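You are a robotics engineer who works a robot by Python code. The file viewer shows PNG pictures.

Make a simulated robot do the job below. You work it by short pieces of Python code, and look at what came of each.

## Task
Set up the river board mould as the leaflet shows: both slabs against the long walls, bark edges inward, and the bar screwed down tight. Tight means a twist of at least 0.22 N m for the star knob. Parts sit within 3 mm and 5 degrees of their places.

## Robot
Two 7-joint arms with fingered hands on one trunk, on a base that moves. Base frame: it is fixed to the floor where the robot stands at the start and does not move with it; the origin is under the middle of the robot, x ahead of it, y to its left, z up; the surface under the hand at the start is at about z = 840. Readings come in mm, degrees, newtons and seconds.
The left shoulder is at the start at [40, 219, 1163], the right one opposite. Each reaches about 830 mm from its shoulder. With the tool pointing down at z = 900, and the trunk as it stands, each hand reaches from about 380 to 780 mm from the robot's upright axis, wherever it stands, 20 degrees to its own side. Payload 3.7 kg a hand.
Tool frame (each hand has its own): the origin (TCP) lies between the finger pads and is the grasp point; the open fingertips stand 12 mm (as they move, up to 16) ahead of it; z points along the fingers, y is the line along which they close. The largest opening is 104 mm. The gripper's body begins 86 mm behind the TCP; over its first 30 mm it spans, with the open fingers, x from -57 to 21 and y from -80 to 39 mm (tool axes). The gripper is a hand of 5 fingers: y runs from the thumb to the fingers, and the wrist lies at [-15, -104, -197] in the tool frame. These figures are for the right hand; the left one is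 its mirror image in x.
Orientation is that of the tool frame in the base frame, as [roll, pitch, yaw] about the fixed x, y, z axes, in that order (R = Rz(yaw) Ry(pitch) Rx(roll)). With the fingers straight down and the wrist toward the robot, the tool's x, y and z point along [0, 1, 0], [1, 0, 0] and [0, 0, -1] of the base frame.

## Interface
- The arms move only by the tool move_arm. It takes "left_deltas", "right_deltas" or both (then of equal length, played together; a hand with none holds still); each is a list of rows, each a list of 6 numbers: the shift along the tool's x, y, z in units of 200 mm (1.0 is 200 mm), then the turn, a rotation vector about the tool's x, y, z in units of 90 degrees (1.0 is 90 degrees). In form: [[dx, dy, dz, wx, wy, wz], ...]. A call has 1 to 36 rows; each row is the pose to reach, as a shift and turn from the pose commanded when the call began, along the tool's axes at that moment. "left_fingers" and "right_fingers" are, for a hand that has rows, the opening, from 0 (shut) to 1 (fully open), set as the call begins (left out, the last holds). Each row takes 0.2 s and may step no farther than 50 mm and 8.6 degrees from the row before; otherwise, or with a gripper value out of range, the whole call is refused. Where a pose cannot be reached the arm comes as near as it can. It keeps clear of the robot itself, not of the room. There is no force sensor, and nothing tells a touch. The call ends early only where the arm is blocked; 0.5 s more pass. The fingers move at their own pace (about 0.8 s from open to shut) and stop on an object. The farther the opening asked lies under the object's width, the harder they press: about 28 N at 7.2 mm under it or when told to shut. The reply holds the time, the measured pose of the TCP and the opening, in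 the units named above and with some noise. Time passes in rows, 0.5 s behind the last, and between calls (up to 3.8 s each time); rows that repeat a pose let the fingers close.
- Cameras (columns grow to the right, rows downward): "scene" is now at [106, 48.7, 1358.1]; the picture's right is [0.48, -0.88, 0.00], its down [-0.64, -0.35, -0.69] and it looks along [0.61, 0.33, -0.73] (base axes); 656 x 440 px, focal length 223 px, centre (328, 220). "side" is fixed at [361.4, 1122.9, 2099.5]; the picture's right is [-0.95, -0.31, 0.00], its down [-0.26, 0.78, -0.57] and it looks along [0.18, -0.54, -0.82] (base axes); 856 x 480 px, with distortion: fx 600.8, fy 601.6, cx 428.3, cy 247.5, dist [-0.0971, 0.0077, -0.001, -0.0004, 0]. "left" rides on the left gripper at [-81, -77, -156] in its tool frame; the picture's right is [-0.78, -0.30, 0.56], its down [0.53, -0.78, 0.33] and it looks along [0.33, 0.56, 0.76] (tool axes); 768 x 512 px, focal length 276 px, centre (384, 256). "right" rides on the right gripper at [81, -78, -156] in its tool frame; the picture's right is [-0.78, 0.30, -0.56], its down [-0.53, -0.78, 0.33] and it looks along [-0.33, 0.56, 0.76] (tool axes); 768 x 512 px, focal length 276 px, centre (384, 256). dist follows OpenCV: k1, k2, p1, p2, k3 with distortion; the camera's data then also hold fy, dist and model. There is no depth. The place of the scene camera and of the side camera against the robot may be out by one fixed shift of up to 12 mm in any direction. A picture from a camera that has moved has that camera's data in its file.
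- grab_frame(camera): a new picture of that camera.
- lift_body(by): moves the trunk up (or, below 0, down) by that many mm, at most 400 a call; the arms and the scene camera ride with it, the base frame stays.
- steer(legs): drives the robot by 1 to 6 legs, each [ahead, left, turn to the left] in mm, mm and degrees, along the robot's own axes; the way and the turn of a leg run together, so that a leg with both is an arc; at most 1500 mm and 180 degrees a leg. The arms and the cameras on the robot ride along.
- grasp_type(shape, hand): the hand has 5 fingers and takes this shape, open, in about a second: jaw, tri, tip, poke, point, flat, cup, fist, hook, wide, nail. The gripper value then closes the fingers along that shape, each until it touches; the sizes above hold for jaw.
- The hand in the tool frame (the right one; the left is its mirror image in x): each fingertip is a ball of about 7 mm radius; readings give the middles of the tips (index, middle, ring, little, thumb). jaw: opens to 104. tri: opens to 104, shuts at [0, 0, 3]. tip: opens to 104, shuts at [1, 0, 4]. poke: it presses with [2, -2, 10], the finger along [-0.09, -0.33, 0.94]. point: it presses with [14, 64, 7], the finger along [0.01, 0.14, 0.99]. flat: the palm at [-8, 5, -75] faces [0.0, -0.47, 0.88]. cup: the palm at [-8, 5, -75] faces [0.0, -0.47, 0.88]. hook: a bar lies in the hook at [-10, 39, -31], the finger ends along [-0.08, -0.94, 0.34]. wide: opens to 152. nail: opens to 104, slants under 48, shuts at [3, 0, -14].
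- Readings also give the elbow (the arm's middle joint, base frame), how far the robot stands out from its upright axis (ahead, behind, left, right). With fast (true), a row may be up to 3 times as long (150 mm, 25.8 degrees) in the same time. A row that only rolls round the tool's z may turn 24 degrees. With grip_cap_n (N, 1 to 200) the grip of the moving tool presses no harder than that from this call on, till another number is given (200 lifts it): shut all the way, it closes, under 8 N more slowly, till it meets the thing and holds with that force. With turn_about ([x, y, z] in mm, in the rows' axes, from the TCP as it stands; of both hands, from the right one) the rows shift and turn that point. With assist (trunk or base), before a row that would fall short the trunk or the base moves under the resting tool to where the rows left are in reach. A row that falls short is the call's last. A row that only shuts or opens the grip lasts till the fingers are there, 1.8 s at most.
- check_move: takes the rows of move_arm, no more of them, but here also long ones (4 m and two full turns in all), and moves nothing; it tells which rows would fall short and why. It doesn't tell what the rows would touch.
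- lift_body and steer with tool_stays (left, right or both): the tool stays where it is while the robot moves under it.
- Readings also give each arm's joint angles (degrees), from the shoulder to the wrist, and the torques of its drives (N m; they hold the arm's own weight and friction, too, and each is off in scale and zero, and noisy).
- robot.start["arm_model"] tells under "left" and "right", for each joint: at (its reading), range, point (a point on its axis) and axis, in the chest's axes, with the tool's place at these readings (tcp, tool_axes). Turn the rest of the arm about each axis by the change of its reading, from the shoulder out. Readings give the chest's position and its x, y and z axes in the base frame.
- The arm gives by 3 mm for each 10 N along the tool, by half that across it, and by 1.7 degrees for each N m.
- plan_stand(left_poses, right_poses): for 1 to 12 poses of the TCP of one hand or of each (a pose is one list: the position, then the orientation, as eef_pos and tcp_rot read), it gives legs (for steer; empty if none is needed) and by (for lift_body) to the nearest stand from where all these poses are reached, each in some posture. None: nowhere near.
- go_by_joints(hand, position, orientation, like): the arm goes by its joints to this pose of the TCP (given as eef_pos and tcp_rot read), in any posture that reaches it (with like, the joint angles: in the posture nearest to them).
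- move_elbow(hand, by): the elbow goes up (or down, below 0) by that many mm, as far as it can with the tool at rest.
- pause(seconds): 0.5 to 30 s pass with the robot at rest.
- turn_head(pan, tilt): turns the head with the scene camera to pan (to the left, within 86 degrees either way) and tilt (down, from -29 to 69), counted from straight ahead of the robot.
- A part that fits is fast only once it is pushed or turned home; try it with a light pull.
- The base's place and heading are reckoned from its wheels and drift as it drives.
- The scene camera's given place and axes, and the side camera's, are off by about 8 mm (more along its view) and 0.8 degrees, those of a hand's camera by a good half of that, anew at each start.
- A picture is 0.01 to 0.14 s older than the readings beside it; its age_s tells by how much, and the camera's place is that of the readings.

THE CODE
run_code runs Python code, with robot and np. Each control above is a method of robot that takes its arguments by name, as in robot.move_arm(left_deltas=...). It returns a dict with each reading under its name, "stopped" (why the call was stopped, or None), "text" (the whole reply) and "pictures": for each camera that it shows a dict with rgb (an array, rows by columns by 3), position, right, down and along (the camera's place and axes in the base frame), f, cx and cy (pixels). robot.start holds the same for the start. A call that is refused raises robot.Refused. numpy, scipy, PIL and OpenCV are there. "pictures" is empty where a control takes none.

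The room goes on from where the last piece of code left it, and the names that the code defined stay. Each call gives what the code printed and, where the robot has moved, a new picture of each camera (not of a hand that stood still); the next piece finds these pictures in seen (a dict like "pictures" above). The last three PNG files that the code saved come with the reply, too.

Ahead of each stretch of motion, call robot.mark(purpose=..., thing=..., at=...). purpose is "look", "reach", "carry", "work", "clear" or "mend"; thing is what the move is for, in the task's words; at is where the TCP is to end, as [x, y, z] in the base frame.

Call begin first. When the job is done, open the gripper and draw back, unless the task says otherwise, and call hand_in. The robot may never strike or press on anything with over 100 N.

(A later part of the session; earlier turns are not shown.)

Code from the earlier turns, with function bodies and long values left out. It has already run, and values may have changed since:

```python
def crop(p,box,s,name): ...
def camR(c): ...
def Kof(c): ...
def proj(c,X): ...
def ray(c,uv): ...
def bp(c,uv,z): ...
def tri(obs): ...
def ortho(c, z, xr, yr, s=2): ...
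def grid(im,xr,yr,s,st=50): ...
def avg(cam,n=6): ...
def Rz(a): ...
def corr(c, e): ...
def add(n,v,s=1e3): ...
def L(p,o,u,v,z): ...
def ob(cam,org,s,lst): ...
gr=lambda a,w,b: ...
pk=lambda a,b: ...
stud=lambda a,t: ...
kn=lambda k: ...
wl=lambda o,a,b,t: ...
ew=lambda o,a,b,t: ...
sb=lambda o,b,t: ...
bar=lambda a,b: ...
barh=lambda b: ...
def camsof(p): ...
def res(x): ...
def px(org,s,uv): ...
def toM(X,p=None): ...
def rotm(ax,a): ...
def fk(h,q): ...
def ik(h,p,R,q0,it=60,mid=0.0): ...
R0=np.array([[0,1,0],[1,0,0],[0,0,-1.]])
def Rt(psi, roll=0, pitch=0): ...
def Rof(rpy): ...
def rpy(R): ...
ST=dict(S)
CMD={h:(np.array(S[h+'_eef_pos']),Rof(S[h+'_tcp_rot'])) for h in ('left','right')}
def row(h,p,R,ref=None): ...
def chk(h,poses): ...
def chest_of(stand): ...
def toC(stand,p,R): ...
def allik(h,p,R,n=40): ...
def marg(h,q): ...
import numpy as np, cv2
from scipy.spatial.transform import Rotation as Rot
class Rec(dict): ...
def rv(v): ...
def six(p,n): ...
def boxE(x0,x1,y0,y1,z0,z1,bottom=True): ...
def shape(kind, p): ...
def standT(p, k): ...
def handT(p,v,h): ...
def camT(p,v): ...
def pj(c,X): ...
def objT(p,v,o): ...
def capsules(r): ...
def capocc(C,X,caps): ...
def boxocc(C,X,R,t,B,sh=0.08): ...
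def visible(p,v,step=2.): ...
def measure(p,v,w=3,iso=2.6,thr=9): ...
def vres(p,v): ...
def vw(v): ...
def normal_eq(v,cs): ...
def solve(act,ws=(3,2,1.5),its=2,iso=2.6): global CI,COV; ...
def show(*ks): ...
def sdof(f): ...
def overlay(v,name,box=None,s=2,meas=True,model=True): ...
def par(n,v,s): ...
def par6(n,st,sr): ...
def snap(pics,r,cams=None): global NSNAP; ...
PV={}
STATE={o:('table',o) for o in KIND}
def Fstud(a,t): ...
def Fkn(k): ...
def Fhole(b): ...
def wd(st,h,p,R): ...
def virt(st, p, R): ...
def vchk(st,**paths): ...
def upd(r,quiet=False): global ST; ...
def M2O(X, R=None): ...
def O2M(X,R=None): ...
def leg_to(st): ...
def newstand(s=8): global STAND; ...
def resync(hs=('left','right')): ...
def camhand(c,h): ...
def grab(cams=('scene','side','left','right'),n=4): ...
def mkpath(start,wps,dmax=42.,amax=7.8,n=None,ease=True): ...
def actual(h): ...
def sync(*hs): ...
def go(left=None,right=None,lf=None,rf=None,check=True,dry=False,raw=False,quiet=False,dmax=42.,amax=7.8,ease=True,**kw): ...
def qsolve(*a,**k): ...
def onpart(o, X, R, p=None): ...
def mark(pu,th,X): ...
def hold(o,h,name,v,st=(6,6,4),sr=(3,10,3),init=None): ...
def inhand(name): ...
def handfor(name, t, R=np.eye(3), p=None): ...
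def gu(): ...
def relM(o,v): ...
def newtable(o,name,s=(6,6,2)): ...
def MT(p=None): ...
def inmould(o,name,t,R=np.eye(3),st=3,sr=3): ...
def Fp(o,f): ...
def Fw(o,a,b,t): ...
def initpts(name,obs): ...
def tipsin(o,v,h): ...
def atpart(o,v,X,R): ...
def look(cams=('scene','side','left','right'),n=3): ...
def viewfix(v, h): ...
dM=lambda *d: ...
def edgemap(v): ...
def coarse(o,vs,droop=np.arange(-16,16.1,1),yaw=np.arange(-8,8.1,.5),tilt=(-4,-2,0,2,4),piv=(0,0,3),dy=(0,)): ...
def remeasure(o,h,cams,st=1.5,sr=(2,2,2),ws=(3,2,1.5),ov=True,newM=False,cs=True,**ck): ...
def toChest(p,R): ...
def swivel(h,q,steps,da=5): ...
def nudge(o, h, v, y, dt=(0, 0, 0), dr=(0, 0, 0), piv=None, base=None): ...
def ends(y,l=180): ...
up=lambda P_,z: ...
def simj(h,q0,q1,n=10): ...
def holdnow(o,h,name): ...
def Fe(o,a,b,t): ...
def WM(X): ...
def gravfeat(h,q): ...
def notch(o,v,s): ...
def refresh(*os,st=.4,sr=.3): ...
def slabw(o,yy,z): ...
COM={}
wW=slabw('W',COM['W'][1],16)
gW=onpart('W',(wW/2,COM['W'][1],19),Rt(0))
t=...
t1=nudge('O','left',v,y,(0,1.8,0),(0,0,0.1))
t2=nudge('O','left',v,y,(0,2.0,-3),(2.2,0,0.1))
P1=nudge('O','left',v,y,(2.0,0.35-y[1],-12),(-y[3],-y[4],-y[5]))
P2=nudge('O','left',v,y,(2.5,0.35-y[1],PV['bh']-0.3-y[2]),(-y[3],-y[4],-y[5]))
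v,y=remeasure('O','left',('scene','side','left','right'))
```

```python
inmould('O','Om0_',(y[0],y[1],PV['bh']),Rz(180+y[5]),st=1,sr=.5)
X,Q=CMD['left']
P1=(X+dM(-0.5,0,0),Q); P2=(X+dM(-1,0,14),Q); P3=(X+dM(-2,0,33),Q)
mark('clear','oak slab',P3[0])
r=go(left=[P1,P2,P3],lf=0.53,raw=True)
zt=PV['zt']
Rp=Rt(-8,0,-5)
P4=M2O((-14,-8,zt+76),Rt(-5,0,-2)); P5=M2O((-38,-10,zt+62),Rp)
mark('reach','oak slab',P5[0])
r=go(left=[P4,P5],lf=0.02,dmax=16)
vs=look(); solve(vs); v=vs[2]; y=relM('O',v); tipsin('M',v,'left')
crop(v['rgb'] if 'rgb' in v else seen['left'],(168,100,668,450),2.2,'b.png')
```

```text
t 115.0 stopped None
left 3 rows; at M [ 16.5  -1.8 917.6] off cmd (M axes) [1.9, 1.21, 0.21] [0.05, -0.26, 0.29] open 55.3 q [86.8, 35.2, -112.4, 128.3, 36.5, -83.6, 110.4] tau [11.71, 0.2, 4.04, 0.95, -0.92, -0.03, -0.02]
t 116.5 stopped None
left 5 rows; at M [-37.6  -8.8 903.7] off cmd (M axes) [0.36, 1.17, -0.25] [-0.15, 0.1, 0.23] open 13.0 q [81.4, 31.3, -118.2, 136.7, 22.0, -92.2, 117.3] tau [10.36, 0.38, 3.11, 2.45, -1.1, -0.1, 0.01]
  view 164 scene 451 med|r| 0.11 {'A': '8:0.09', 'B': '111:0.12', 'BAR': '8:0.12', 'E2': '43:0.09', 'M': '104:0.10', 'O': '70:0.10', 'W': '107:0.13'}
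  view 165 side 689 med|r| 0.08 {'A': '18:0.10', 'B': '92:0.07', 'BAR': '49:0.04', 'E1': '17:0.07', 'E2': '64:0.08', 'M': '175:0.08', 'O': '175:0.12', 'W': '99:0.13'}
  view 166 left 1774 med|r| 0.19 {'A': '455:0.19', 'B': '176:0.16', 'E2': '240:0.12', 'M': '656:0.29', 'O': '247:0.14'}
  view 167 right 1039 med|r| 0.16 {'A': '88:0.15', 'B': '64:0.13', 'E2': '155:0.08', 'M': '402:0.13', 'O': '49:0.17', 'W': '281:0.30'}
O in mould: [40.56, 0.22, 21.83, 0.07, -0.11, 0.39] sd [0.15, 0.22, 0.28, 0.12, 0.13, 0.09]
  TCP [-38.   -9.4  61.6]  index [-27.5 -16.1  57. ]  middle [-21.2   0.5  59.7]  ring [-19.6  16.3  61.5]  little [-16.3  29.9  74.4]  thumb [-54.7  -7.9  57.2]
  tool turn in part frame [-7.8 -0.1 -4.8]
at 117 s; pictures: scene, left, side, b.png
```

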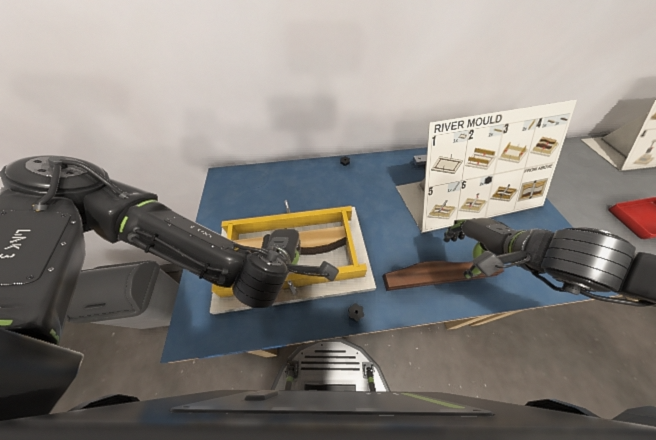

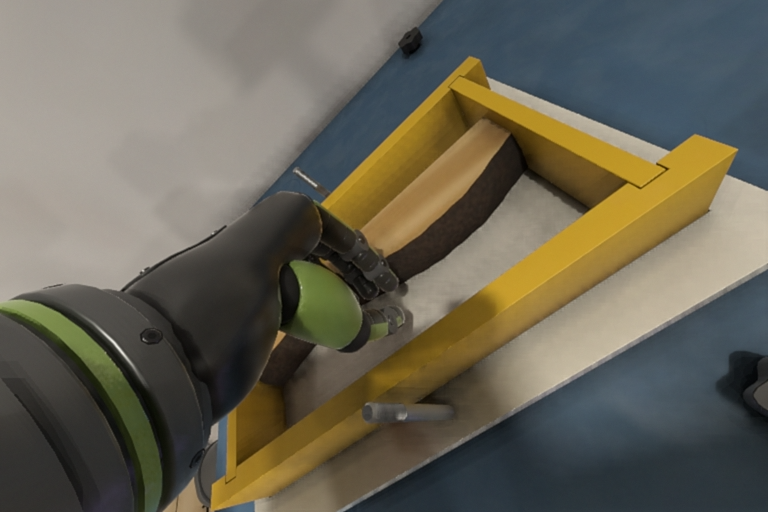

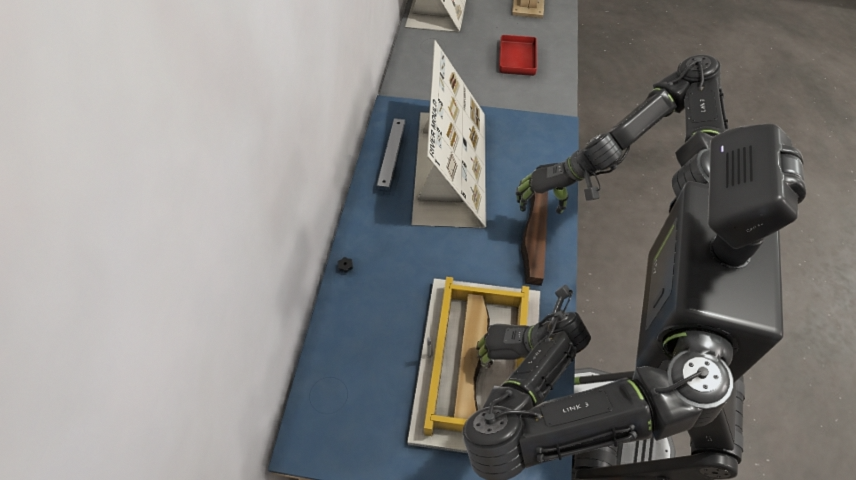

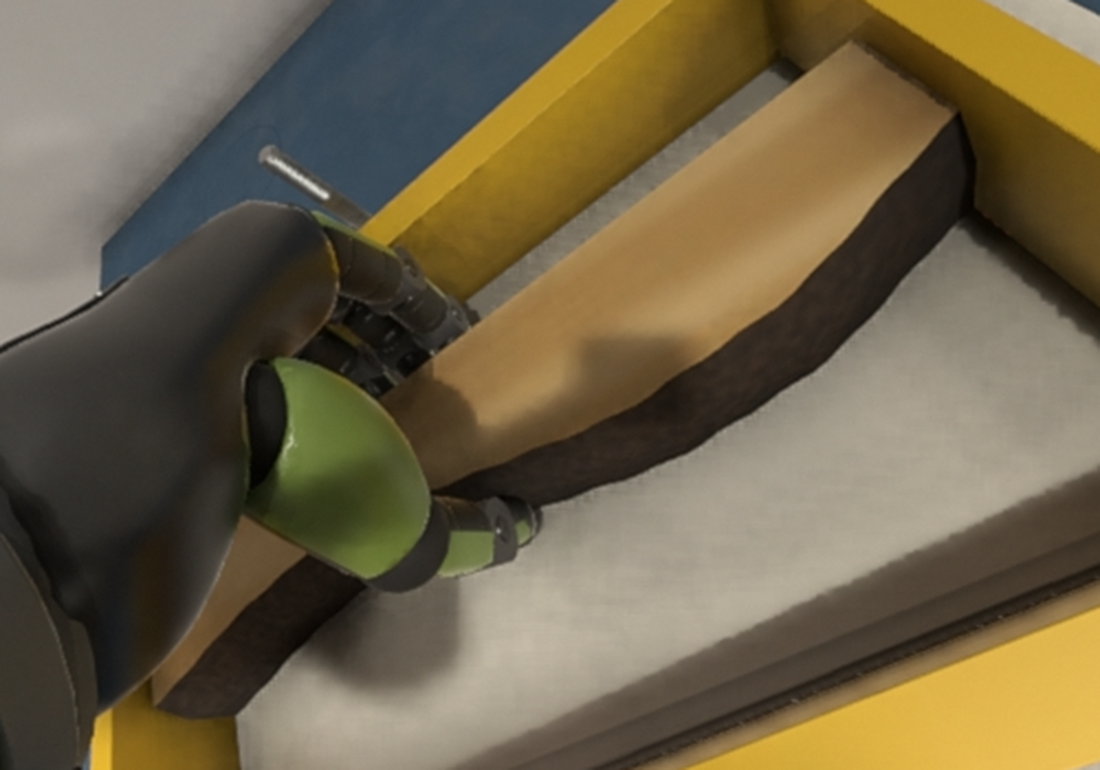

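```python
g=robot.grab_frame(camera='left'); print({k:(g[k] if k not in('pictures','text') else '') for k in g}); print(ST['left_fingertips'],ST['left_opening'])
crop(g['pictures']['left'],(260,160,460,380),5,'b.png')
g=robot.grab_frame(camera='right'); crop(g['pictures']['right'],(0,0,768,512),1.5,'c.png')
```

```text
{'stopped': None, 'text': '', 'taken': '', 'pictures': ''}
[[-5.2, 10.9, 5.5], [12.1, 15.1, 3.2], [28.0, 14.7, 1.3], [41.9, 17.2, -11.5], [-0.7, -17.0, 3.0]] 13.0
at 117 s; pictures: b.png, c.png
```

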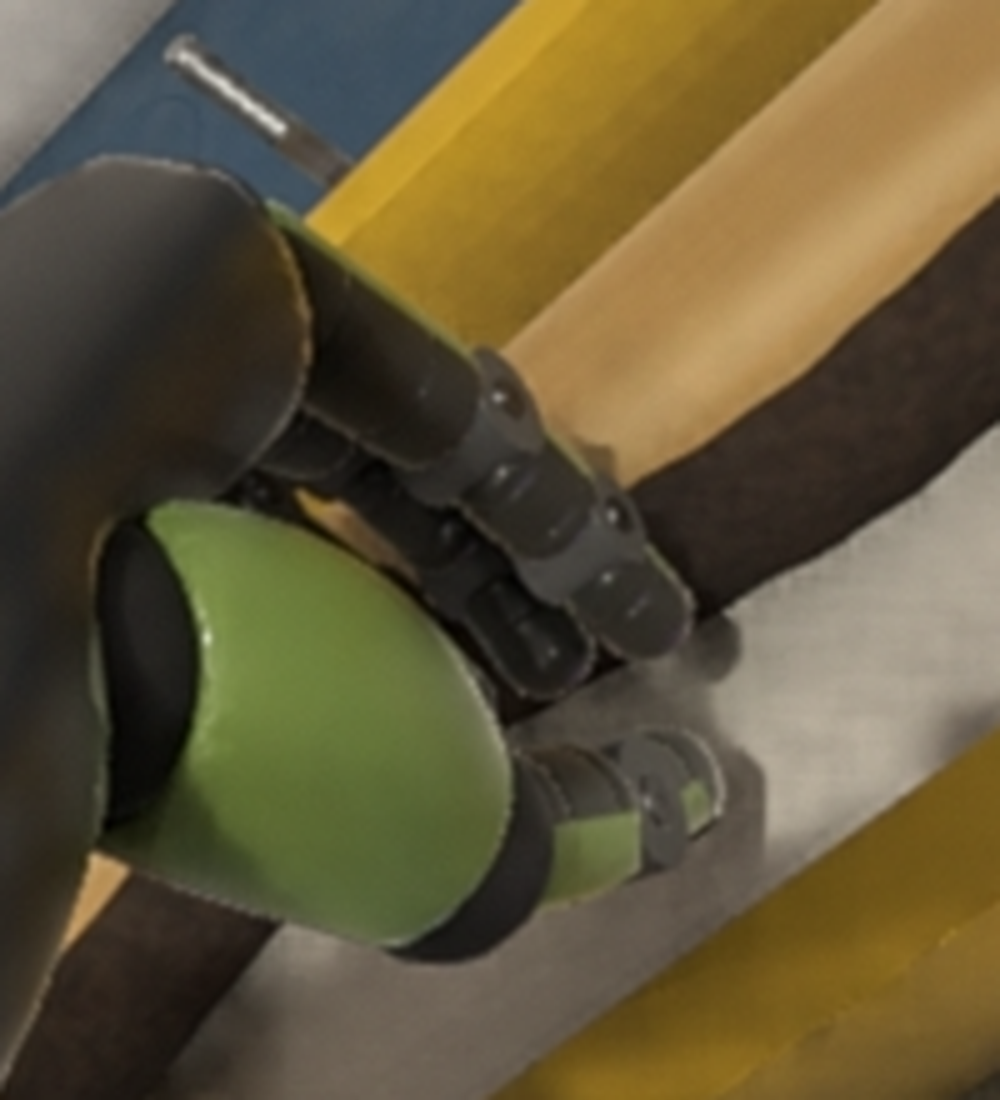

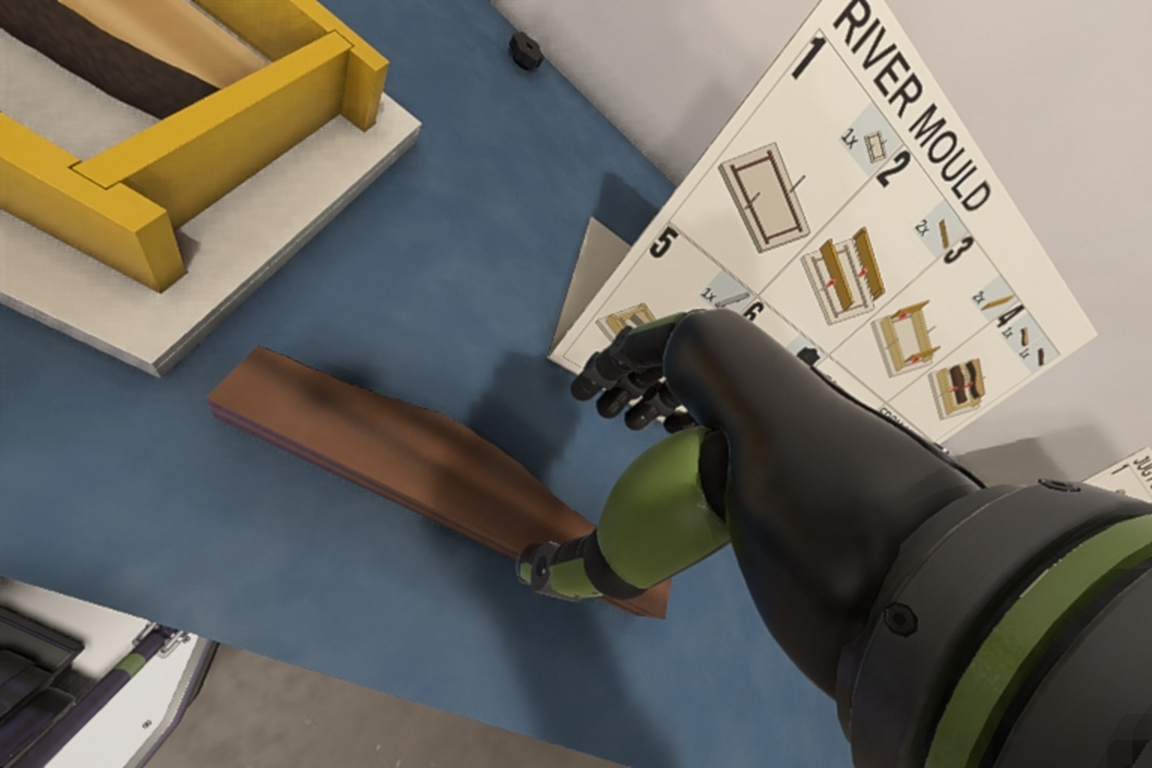

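```python
c=robot.grab_frame(camera='left')['pictures']['left']; Xa,Qa=camhand(c,'left')
def ontool(uv,xp):
    d=Qa.T@ray(c,uv)[0]; o=Qa.T@(c['position']-Xa); return o+d*(xp-o[0])/d[0]
for n,p,xp in [('tip centre',(645,612),-5.2),('tip back',(690,590),-5.5),('DIP axle',(618,515),-13),('DIP back',(630,490),-8),('PIP axle',(505,397),-16),('PIP back',(505,352),-10),('thumb IP axle',(650,805),-9),('thumb IP back',(672,868),-2),('thumb prox back',(560,905),-2),('thenar',(450,965),-2)]:
    print(n,ontool(px((260,160),5,p),xp))
```

```text
tip centre [-5.2 19.5  7. ]
tip back [-5.5 29.4 25.5]
DIP axle [-13.   26.8  -7.1]
DIP back [-8.  42.5 11.5]
PIP axle [-16.   33.3 -33.7]
PIP back [-10.   54.7 -17.9]
thumb IP axle [ -9.  -18.  -18.4]
thumb IP back [ -2.  -20.8  -4.8]
thumb prox back [ -2.  -28.6 -32. ]
thenar [ -2.  -36.6 -52.9]
at 117 s; pictures: none, as the robot has not moved
```

```python
Pa=M2O((-39,-10,zt+50),Rp); Pb=M2O((-37,-10,zt+43),Rp); Pc=M2O((-28,-10,zt+42),Rp); Pd=M2O((1,-10,zt+42),Rp)
mark('work','oak slab',Pd[0])
r=go(left=[Pa,Pb,Pc,Pd],dmax=8)
inmould('O','Om1_',(76,0.3,PV['bh']),Rz(180),st=4,sr=1)
vs=look(); v=vs[2]; print(r['left_fingertips']); overlay(v,'b.png',(168,0,768,512),2,meas=False)
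```

```text
t 118.8 stopped None
left 9 rows; at M [  0.8  -9.4 883.1] off cmd (M axes) [-0.22, 0.63, -0.87] [-0.09, -0.24, 0.26] open 2.7 q [81.5, 32.9, -119.0, 128.8, 20.7, -83.8, 114.0] tau [11.71, 0.39, 3.63, 1.74, -1.28, -0.13, 0.0]
[[-6.0, 8.0, 4.4], [11.3, 9.2, 3.8], [28.4, 8.8, 0.4], [41.9, 10.7, -12.9], [0.1, -9.0, 2.6]]
at 119 s; pictures: scene, left, side, b.png
```

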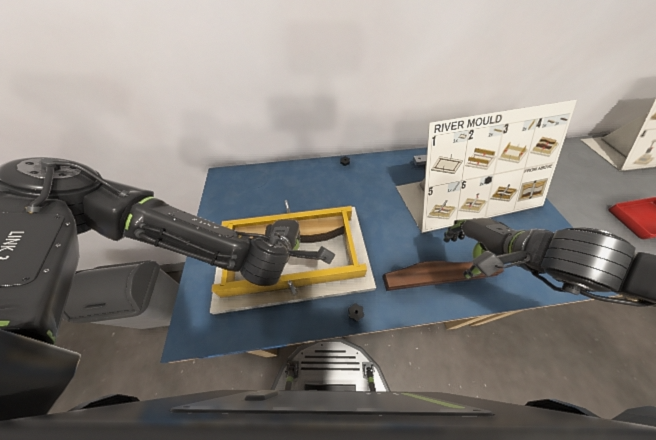

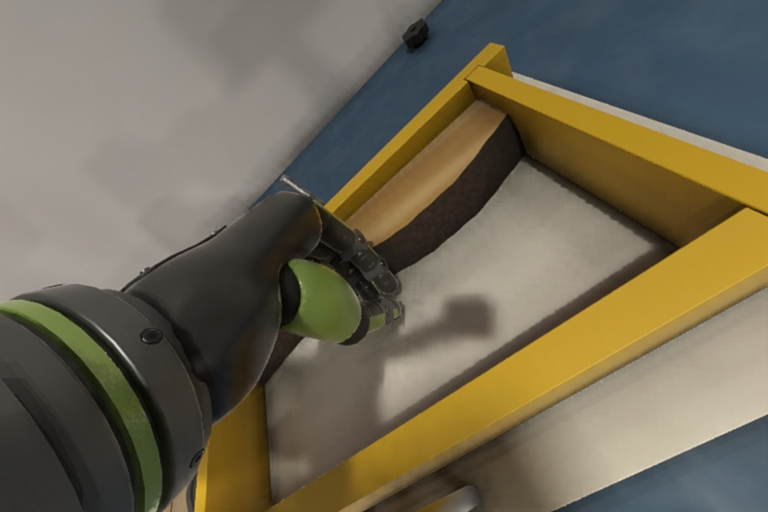

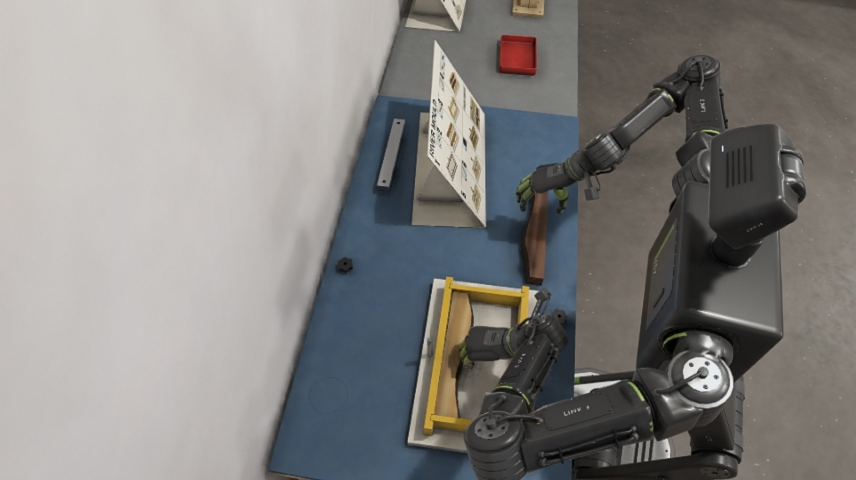

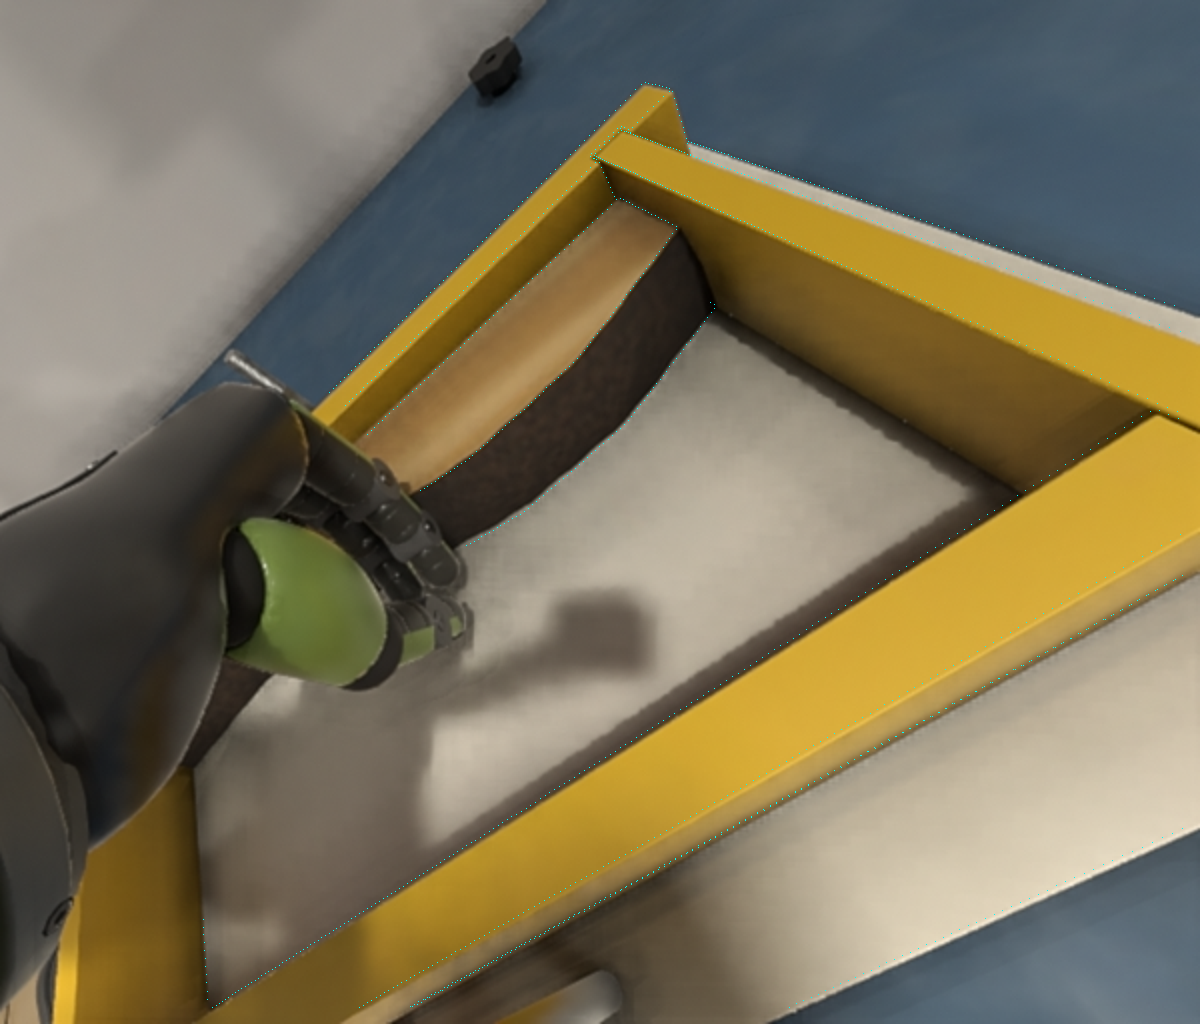

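```python
solve(vs,ws=(4,3,2,1.5)); y=relM('O',v); print(ends(y,149)); relM('B',v); relM('A',v); relM('E2',v); print(PV['gi'],PV['go'])
```

```text
view 168 scene 454 med|r| 0.10 {'A': '44:0.09', 'B': '92:0.10', 'BAR': '8:0.12', 'E2': '48:0.07', 'M': '93:0.08', 'O': '62:0.11', 'W': '107:0.14'}
  view 169 side 538 med|r| 0.09 {'A': '13:0.08', 'B': '95:0.08', 'BAR': '49:0.04', 'E1': '21:0.11', 'E2': '64:0.16', 'M': '162:0.08', 'O': '38:0.23', 'W': '96:0.13'}
  view 170 left 1529 med|r| 0.17 {'A': '493:0.15', 'B': '196:0.16', 'E2': '286:0.25', 'M': '290:0.15', 'O': '264:0.16'}
  view 171 right 1027 med|r| 0.21 {'A': '89:0.16', 'B': '54:0.15', 'E2': '155:0.28', 'M': '400:0.16', 'O': '48:0.12', 'W': '281:0.29'}
O in mould: [78.58, 0.18, 22.22, 0.14, -0.13, -0.76] sd [0.18, 0.26, 0.31, 0.12, 0.14, 0.11]
[[80.6, 149.2, 1.2], [76.6, -148.8, 0.5]]
B in mould: [88.17, 0.45, 14.05, 0.03, 0.29, 0.02] sd [0.09, 0.05, 0.11, 0.03, 0.09, 0.02]
A in mould: [-88.06, 0.36, 13.67, -0.06, 0.12, -0.08] sd [0.06, 0.06, 0.14, 0.04, 0.06, 0.02]
E2 in mould: [-0.34, -154.51, 14.21, 1.19, -0.02, 0.02] sd [0.12, 0.22, 0.07, 0.23, 0.04, 0.02]
79.39588359214471 96.7302334468061
at 119 s; pictures: none, as the robot has not moved
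```

```python
Pe=M2O((4.6,-10.5,zt+42),Rp)
mark('work','oak slab',Pe[0])
r=go(left=[M2O((3,-10.3,zt+42),Rp),Pe],raw=True)
inmould('O','Om2_',(80.2,0.2,PV['bh']+.3),Rz(180),st=2,sr=.7); newtable('M','M_o2',(1,1,.2)); refresh('A','B','E1','E2',st=.5,sr=.5)
vs=look(); v=vs[2]; solve(vs); y=relM('O',v); print(ends(y,149)); relM('B',v); relM('A',v); relM('E2',v); print([round(PV['M_o2'+k],2) for k in 'xya'],[round(PV['Mk'+k],2) for k in 'xya'])
```

```text
t 119.6 stopped None
left 2 rows; at M [  4.6 -10.  882.7] off cmd (M axes) [-0.04, 0.52, -1.19] [-0.11, -0.19, 0.3] open 2.7 q [81.6, 33.0, -118.8, 128.3, 20.9, -83.3, 113.5] tau [12.55, 0.61, 3.85, 0.94, -1.34, -0.12, -0.01]
  view 172 scene 448 med|r| 0.11 {'A': '54:0.13', 'B': '84:0.10', 'BAR': '8:0.11', 'E2': '48:0.10', 'M': '97:0.11', 'O': '54:0.10', 'W': '103:0.13'}
  view 173 side 652 med|r| 0.09 {'A': '6:0.05', 'B': '158:0.08', 'BAR': '49:0.04', 'E1': '21:0.10', 'E2': '65:0.07', 'M': '162:0.08', 'O': '99:0.15', 'W': '92:0.14'}
  view 174 left 1317 med|r| 0.09 {'A': '384:0.09', 'B': '193:0.06', 'E2': '284:0.07', 'M': '192:0.10', 'O': '264:0.18'}
  view 175 right 1025 med|r| 0.13 {'A': '88:0.16', 'B': '53:0.08', 'E2': '155:0.07', 'M': '402:0.11', 'O': '47:0.16', 'W': '280:0.31'}
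O in mould: [80.69, 0.22, 22.18, 0.25, -0.03, 0.01] sd [0.2, 0.29, 0.35, 0.13, 0.15, 0.12]
[[80.7, 149.2, 1.5], [80.7, -148.8, 0.2]]
B in mould: [88.66, 0.5, 14.01, 0.03, -0.14, 0.03] sd [0.29, 0.11, 0.19, 0.06, 0.3, 0.07]
A in mould: [-88.38, 0.34, 13.6, -0.06, 0.53, -0.05] sd [0.13, 0.18, 0.32, 0.08, 0.12, 0.05]
E2 in mould: [-0.34, -154.64, 14.23, 1.33, 0.03, -0.09] sd [0.5, 0.29, 0.12, 0.3, 0.09, 0.06]
[np.float64(429.18), np.float64(573.06), np.float64(10.06)] [np.float64(429.19), np.float64(573.08), np.float64(10.07)]
at 120 s; pictures: scene, left, side
```

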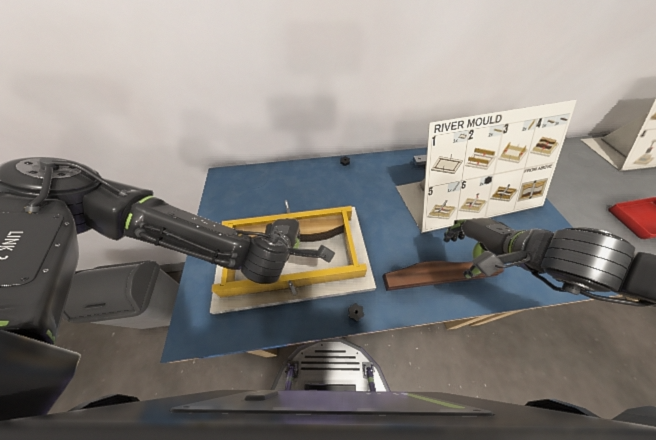

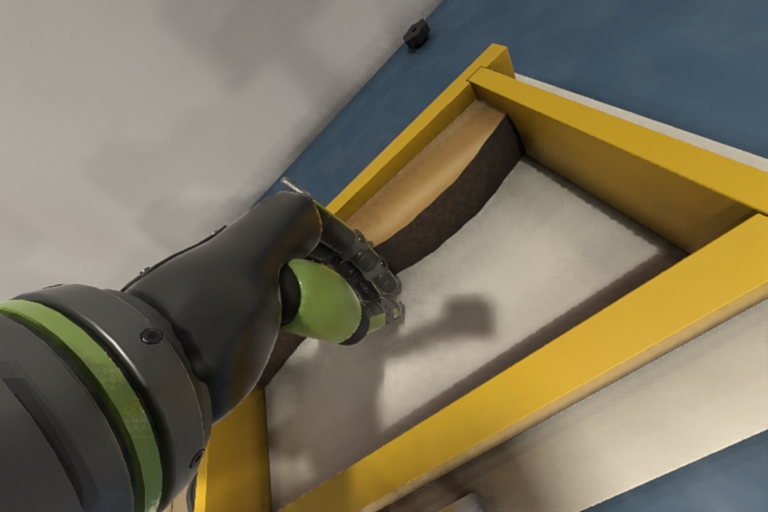

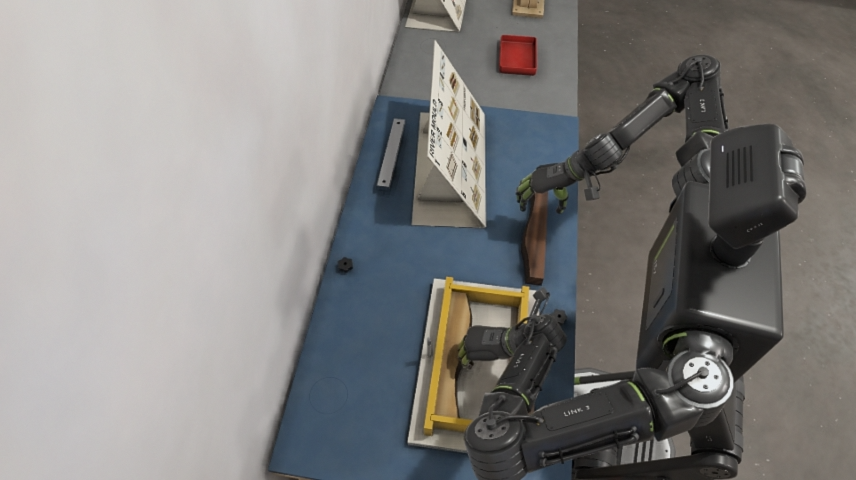

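```python
print(gW,wW,COM,STATE['W'],O2M(gW[0]),Rot.from_matrix(M2O((0,0,0),np.eye(3))[1].T@gW[1]@R0.T).as_euler('ZXY',degrees=True))
print([round(PV[STATE['W'][1]+k],2) for k in 'xya']); yW=relM('W',vs[3]); print(O2M(onpart('W',(0,0,0),np.eye(3))[0]))
print([round(slabw('W',yy,18),1) for yy in range(-50,51,10)]); print([round(slabw('W',yy,33.6),1) for yy in range(-50,51,10)]); print([round(slabw('O',-yy,33.6),1) for yy in range(-50,51,10)])
print(ST['right_joint angles'],ST['right_opening'],O2M(CMD['right'][0]))
for P in [gW,up(gW,30),M2O((-90,-330,zt+90),Rt(0)),M2O((-50,-150,zt+150),Rt(0)),M2O((-32,0,zt+110),Rt(0)),M2O((-32,0,zt+40),Rt(2)),M2O((-11,0,zt+50),Rt(0,0,-20))]:
    q=ik('right',*toChest(*P),np.array(ST['right_joint angles'])); print(O2M(P[0]),q)
overlay(vs[3],'b.png',(0,100,600,512),2,meas=False)
```

```text
(array([388.9, 188.6, 860.8]), array([[-0.2,  1. ,  0. ],
       [ 1. ,  0.2,  0. ],
       [ 0. ,  0. , -1. ]])) 50.66516596434721 {'O': (np.float64(23.25696345534914), np.float64(3.591914914349934)), 'W': (np.float64(22.2509375043659), np.float64(2.2443812369131972))} ('table', 'W') [-109.9 -375.7  860.8] [-0.6  0.   0. ]
[np.float64(361.93), np.float64(177.37), np.float64(9.46)]
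W in mould: [-135.33, -377.85, 0.0, 0.0, 0.0, -0.6] sd [0.17, 0.17, 0.0, 0.0, 0.0, 0.04]
[-135.3 -377.9  841.9]
[np.float64(39.6), np.float64(41.8), np.float64(44.0), np.float64(46.1), np.float64(48.2), np.float64(50.2), np.float64(51.0), np.float64(51.8), np.float64(52.4), np.float64(52.9), np.float64(53.3)]
[np.float64(37.2), np.float64(39.4), np.float64(41.6), np.float64(43.7), np.float64(45.8), np.float64(47.8), np.float64(48.6), np.float64(49.3), np.float64(50.0), np.float64(50.5), np.float64(50.9)]
[np.float64(50.5), np.float64(48.8), np.float64(47.0), np.float64(45.1), np.float64(43.1), np.float64(41.0), np.float64(39.0), np.float64(36.9), np.float64(35.0), np.float64(33.3), np.float64(31.6)]
[108.2, 90.5, -129.5, 143.7, -139.8, 55.5, -119.4] 72.1 [-109.9 -375.7  955.8]
[-109.9 -375.7  860.8] (array([  19.2,   80.4,  -58.9,  133.9, -162. ,   49.9, -112.3]), np.float64(0.16912786507727057))
[-109.9 -375.7  890.8] (array([  98.6,   82.1, -137.6,  137.6, -161.1,   48.2, -102.2]), np.float64(0.010885895249525636))
[ -90.  -330.   931.9] (array([ 103. ,   72. , -133.1,  142. , -152.4,   57.6,  -97.1]), np.float64(1.110382549353146))
[ -50.  -150.   991.9] (array([ 103.4,   27. , -113.3,  136.4, -131.2,   79.3,  -70.6]), np.float64(0.0037427814814687136))
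[-32.   -0.  951.9] (array([  92. ,   -1.9, -107.9,  112.8, -130.5,   85.8,  -66.7]), np.float64(0.003034980994402335))
[-32.   -0.  881.9] (array([  81.1,   -1.5, -113. ,  108.1, -142.3,   83.3,  -68.6]), np.float64(0.008351544565138992))
[-11.    0.  891.9] (array([  78.8,   -6. , -120.5,  109.5, -162. ,   96.2,  -57.7]), np.float64(0.010482933801998148))
at 120 s; pictures: b.png
```

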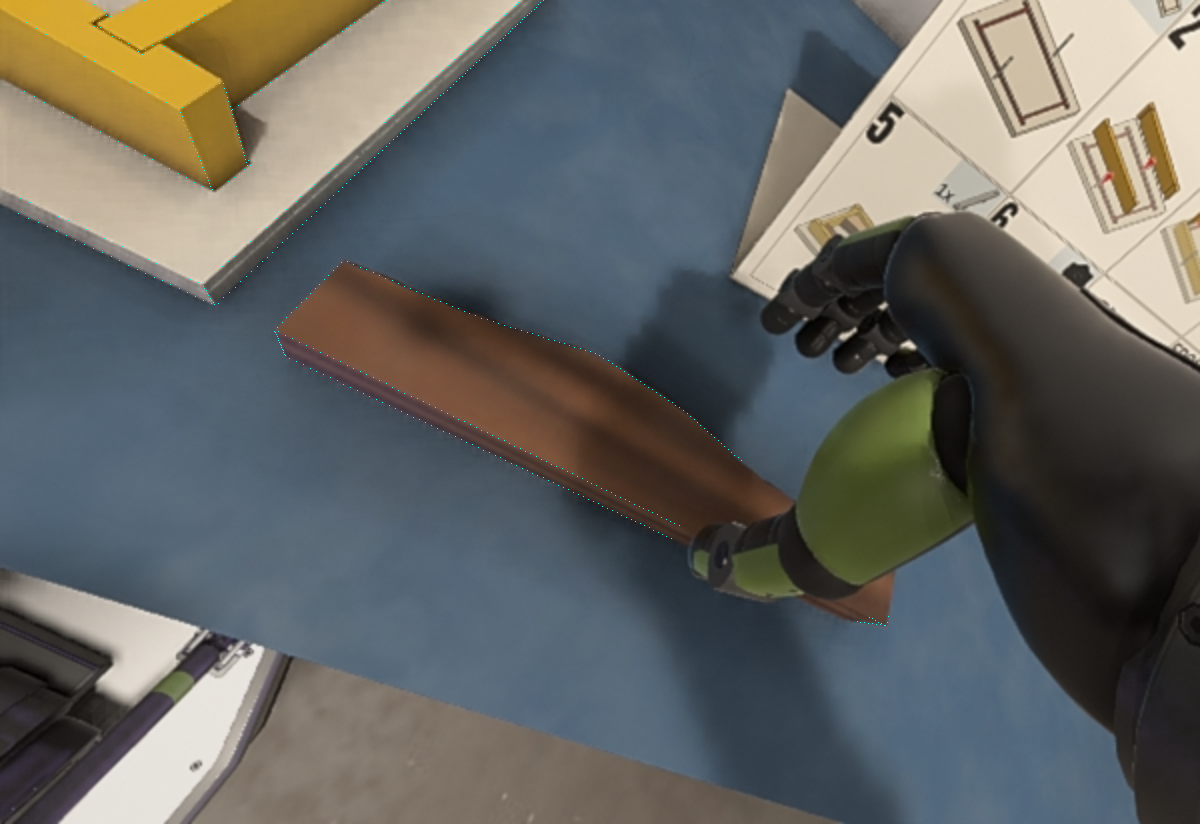

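```python
gW=viewfix(vs[3],'right')(atpart('W',vs[3],(wW/2,COM['W'][1],18.5),Rt(0)))
LP=[M2O((-4,-10,zt+46),Rp),M2O((-12,-4,zt+90),Rt(-6,0,-3)),M2O((-8,70,zt+140),Rt(-4)),M2O((10,270,zt+160),Rt(-6))]
RP=[up(gW,50),up(gW,20),gW]
go(left=LP,right=RP,dry=True)
mark('reach','walnut slab',gW[0])
r=go(left=LP,right=RP)
vs=look(); solve(vs); v=vs[3]; tipsin('W',v,'right'); relM('O',vs[2])
```

```text
10 rows: left hand would fall short: row 5, 6, 7 (row 5: joint 4 at its end (1 is at the shoulder); short by 18.0 mm and 0.0 degrees; another posture of the arm reaches the last pose; with assist the robot looks for a place from which the rows are in reach)
Traceback (most recent call last):
  File "code83", line 6, in <module>
    r=go(left=LP,right=RP)
  File "code16", line 28, in go
    if 'fall short' in t: raise Exception(t)
                          ^^^^^^^^^^^^^^^^^^
Exception: left hand would fall short: row 5, 6, 7 (row 5: joint 4 at its end (1 is at the shoulder); short by 18.0 mm and 0.0 degrees; another posture of the arm reaches the last pose; with assist the robot looks for a place from which the rows are in reach)
at 120 s; pictures: scene, side
```

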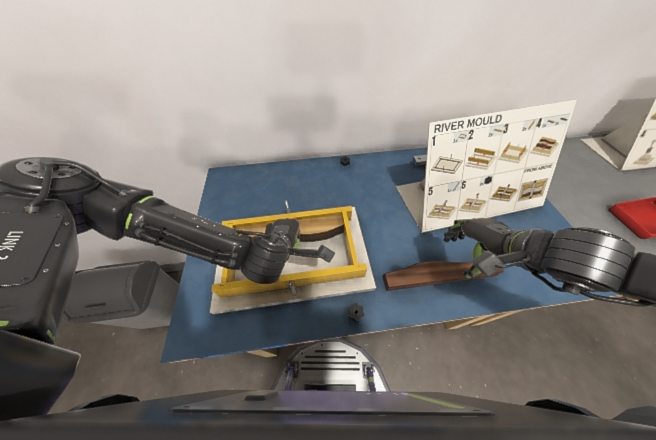

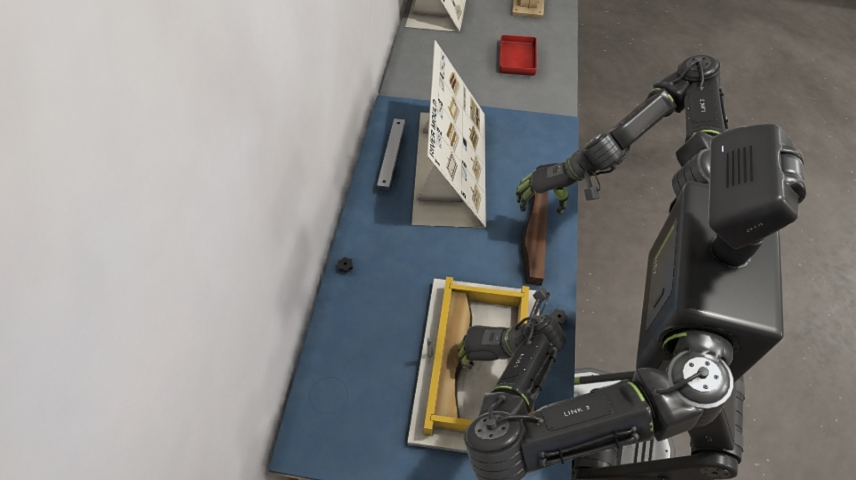

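```python
LP=[M2O((-4,-10,zt+46),Rp),M2O((-2,-2,zt+88),Rt(-6,0,-2)),M2O((22,70,zt+125),Rt(-6,0,2)),M2O((35,170,zt+140),Rt(-8,0,3)),M2O((30,275,zt+150),Rt(-10,0,3))]
go(left=LP,right=RP,dry=True)
mark('reach','walnut slab',gW[0])
r=go(left=LP,right=RP)
vs=look(); solve(vs); v=vs[3]; tipsin('W',v,'right'); relM('O',vs[2])
```

```text
10 rows: every row is in reach
t 122.7 stopped None
left 10 rows; at M [ 30.1 274.5 991.6] off cmd (M axes) [0.08, -0.52, -0.35] [-0.28, -0.1, 0.19] open 2.2 q [109.8, 96.9, -116.7, 128.1, 64.0, -57.1, 37.4] tau [4.24, -4.28, 4.32, 0.48, -0.61, 0.59, 0.03]
right 10 rows; at M [-110.1 -376.6  862.1] off cmd (M axes) [-0.34, -0.52, 1.53] [-0.02, 0.13, -0.2] open 72.1 q [51.5, 82.8, -93.2, 133.9, -164.4, 47.4, -105.6] tau [7.13, 3.67, 4.9, 2.78, -0.65, -0.05, 0.03]
  view 176 scene 656 med|r| 0.10 {'A': '114:0.11', 'B': '95:0.10', 'BAR': '9:0.14', 'E1': '43:0.10', 'E2': '48:0.10', 'M': '154:0.10', 'O': '115:0.07', 'W': '78:0.17'}
  view 177 side 788 med|r| 0.09 {'A': '54:0.11', 'B': '158:0.07', 'BAR': '49:0.03', 'E1': '61:0.08', 'E2': '65:0.07', 'M': '227:0.09', 'O': '100:0.12', 'W': '74:0.13'}
  view 178 left 908 med|r| 0.15 {'A': '99:0.30', 'B': '220:0.15', 'E1': '163:0.12', 'M': '218:0.08', 'O': '208:0.20'}
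  view 179 right 751 med|r| 0.21 {'A': '48:0.66', 'M': '426:0.20', 'W': '277:0.19'}
  TCP [25.5  0.9 20.5]  index [68.   6.9 15.9]  middle [ 66.8 -10.   16. ]  ring [ 67.9 -26.7  20.6]  little [ 70.1 -42.   32.7]  thumb [-18.8   0.8  17.9]
  tool turn in part frame [-0.2 -0.1  0.1]
O in mould: [80.83, -0.18, 22.01, 0.17, -0.15, 0.05] sd [0.12, 0.2, 0.24, 0.1, 0.11, 0.05]
at 123 s; pictures: scene, right, left, side
```

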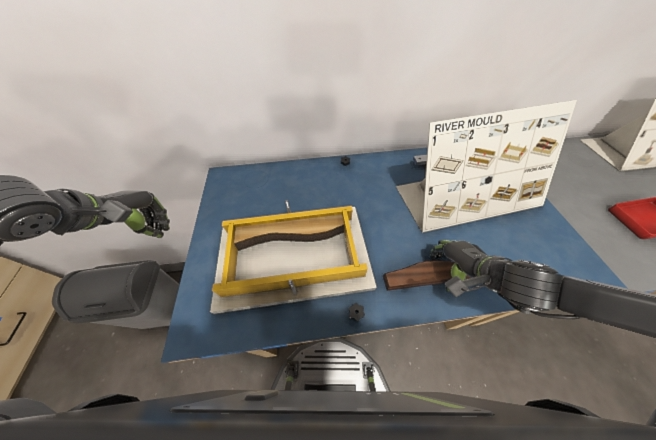

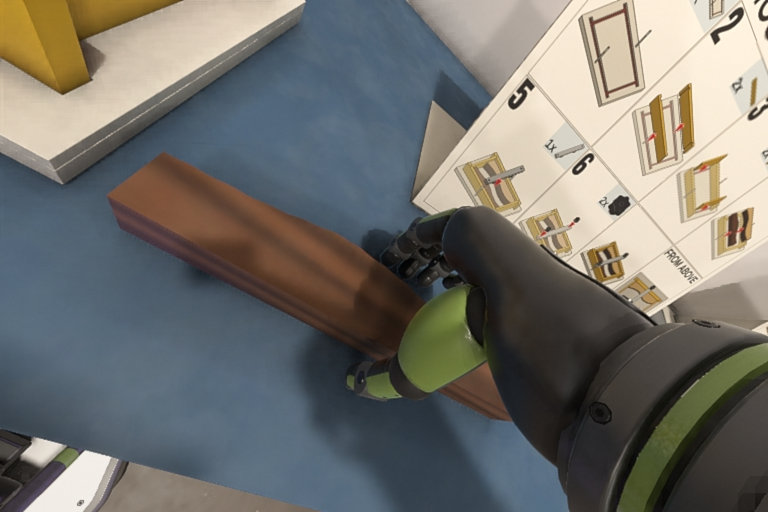

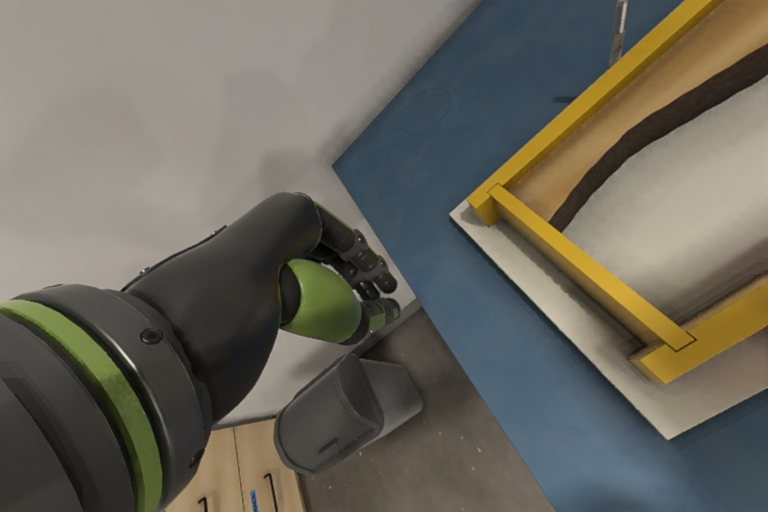

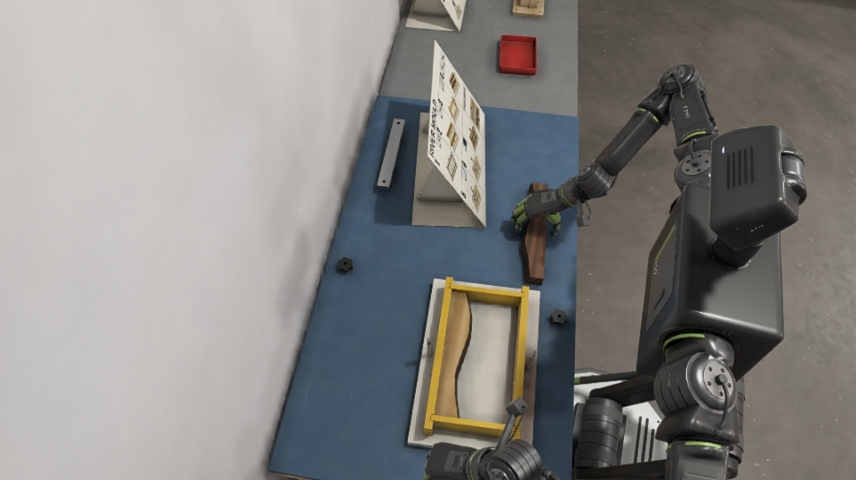

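```python
gW2=(gW[0]+dM(0.3,1.0,-1.0),gW[1])
mark('reach','walnut slab',gW2[0])
r=go(right=[gW2]*3,rf=(wW-7.5)/104,raw=True)
print(r['right_fingertips'])
holdnow('W','right','gW0')
v,y=remeasure('W','right',('scene','side','right'))
```

```text
t 123.8 stopped None
right 3 rows; at M [-109.3 -375.7  861.3] off cmd (M axes) [0.28, -0.66, 1.71] [0.02, 0.11, -0.19] open 46.0 q [46.7, 82.7, -88.2, 134.1, -164.1, 47.8, -106.3] tau [7.46, 5.09, 5.34, 3.36, -0.71, -0.07, 0.09]
[[5.8, 32.6, 4.4], [-11.3, 31.3, 4.0], [-27.7, 27.7, -0.4], [-42.6, 30.1, -12.1], [-0.2, -29.3, 3.5]]
  coarse: droop 0.0 yaw 0.0 tilt 0 dy 0
  view 180 scene 671 med|r| 0.10 {'A': '117:0.12', 'B': '105:0.09', 'BAR': '9:0.14', 'E1': '43:0.08', 'E2': '48:0.11', 'M': '156:0.10', 'O': '115:0.09', 'W': '78:0.13'}
  view 181 side 784 med|r| 0.08 {'A': '54:0.11', 'B': '158:0.08', 'BAR': '49:0.03', 'E1': '61:0.08', 'E2': '65:0.07', 'M': '229:0.09', 'O': '88:0.11', 'W': '80:0.14'}
  view 182 right 763 med|r| 0.18 {'A': '49:0.75', 'M': '430:0.20', 'W': '284:0.14'}
W in mould: [-136.54, -377.48, -0.12, -0.02, 0.04, -0.52] sd [0.24, 0.18, 0.43, 0.18, 0.35, 0.09]
  TCP [26.1  1.7 19.3]  index [58.7  7.4 14.9]  middle [57.3 -9.7 15.3]  ring [ 53.6 -26.1  19.7]  little [ 56.  -41.   31.4]  thumb [-3.2  1.7 15.8]
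  tool turn in part frame [-0.3  0.   0. ]
at 124 s; pictures: scene, right, side, b.png
```

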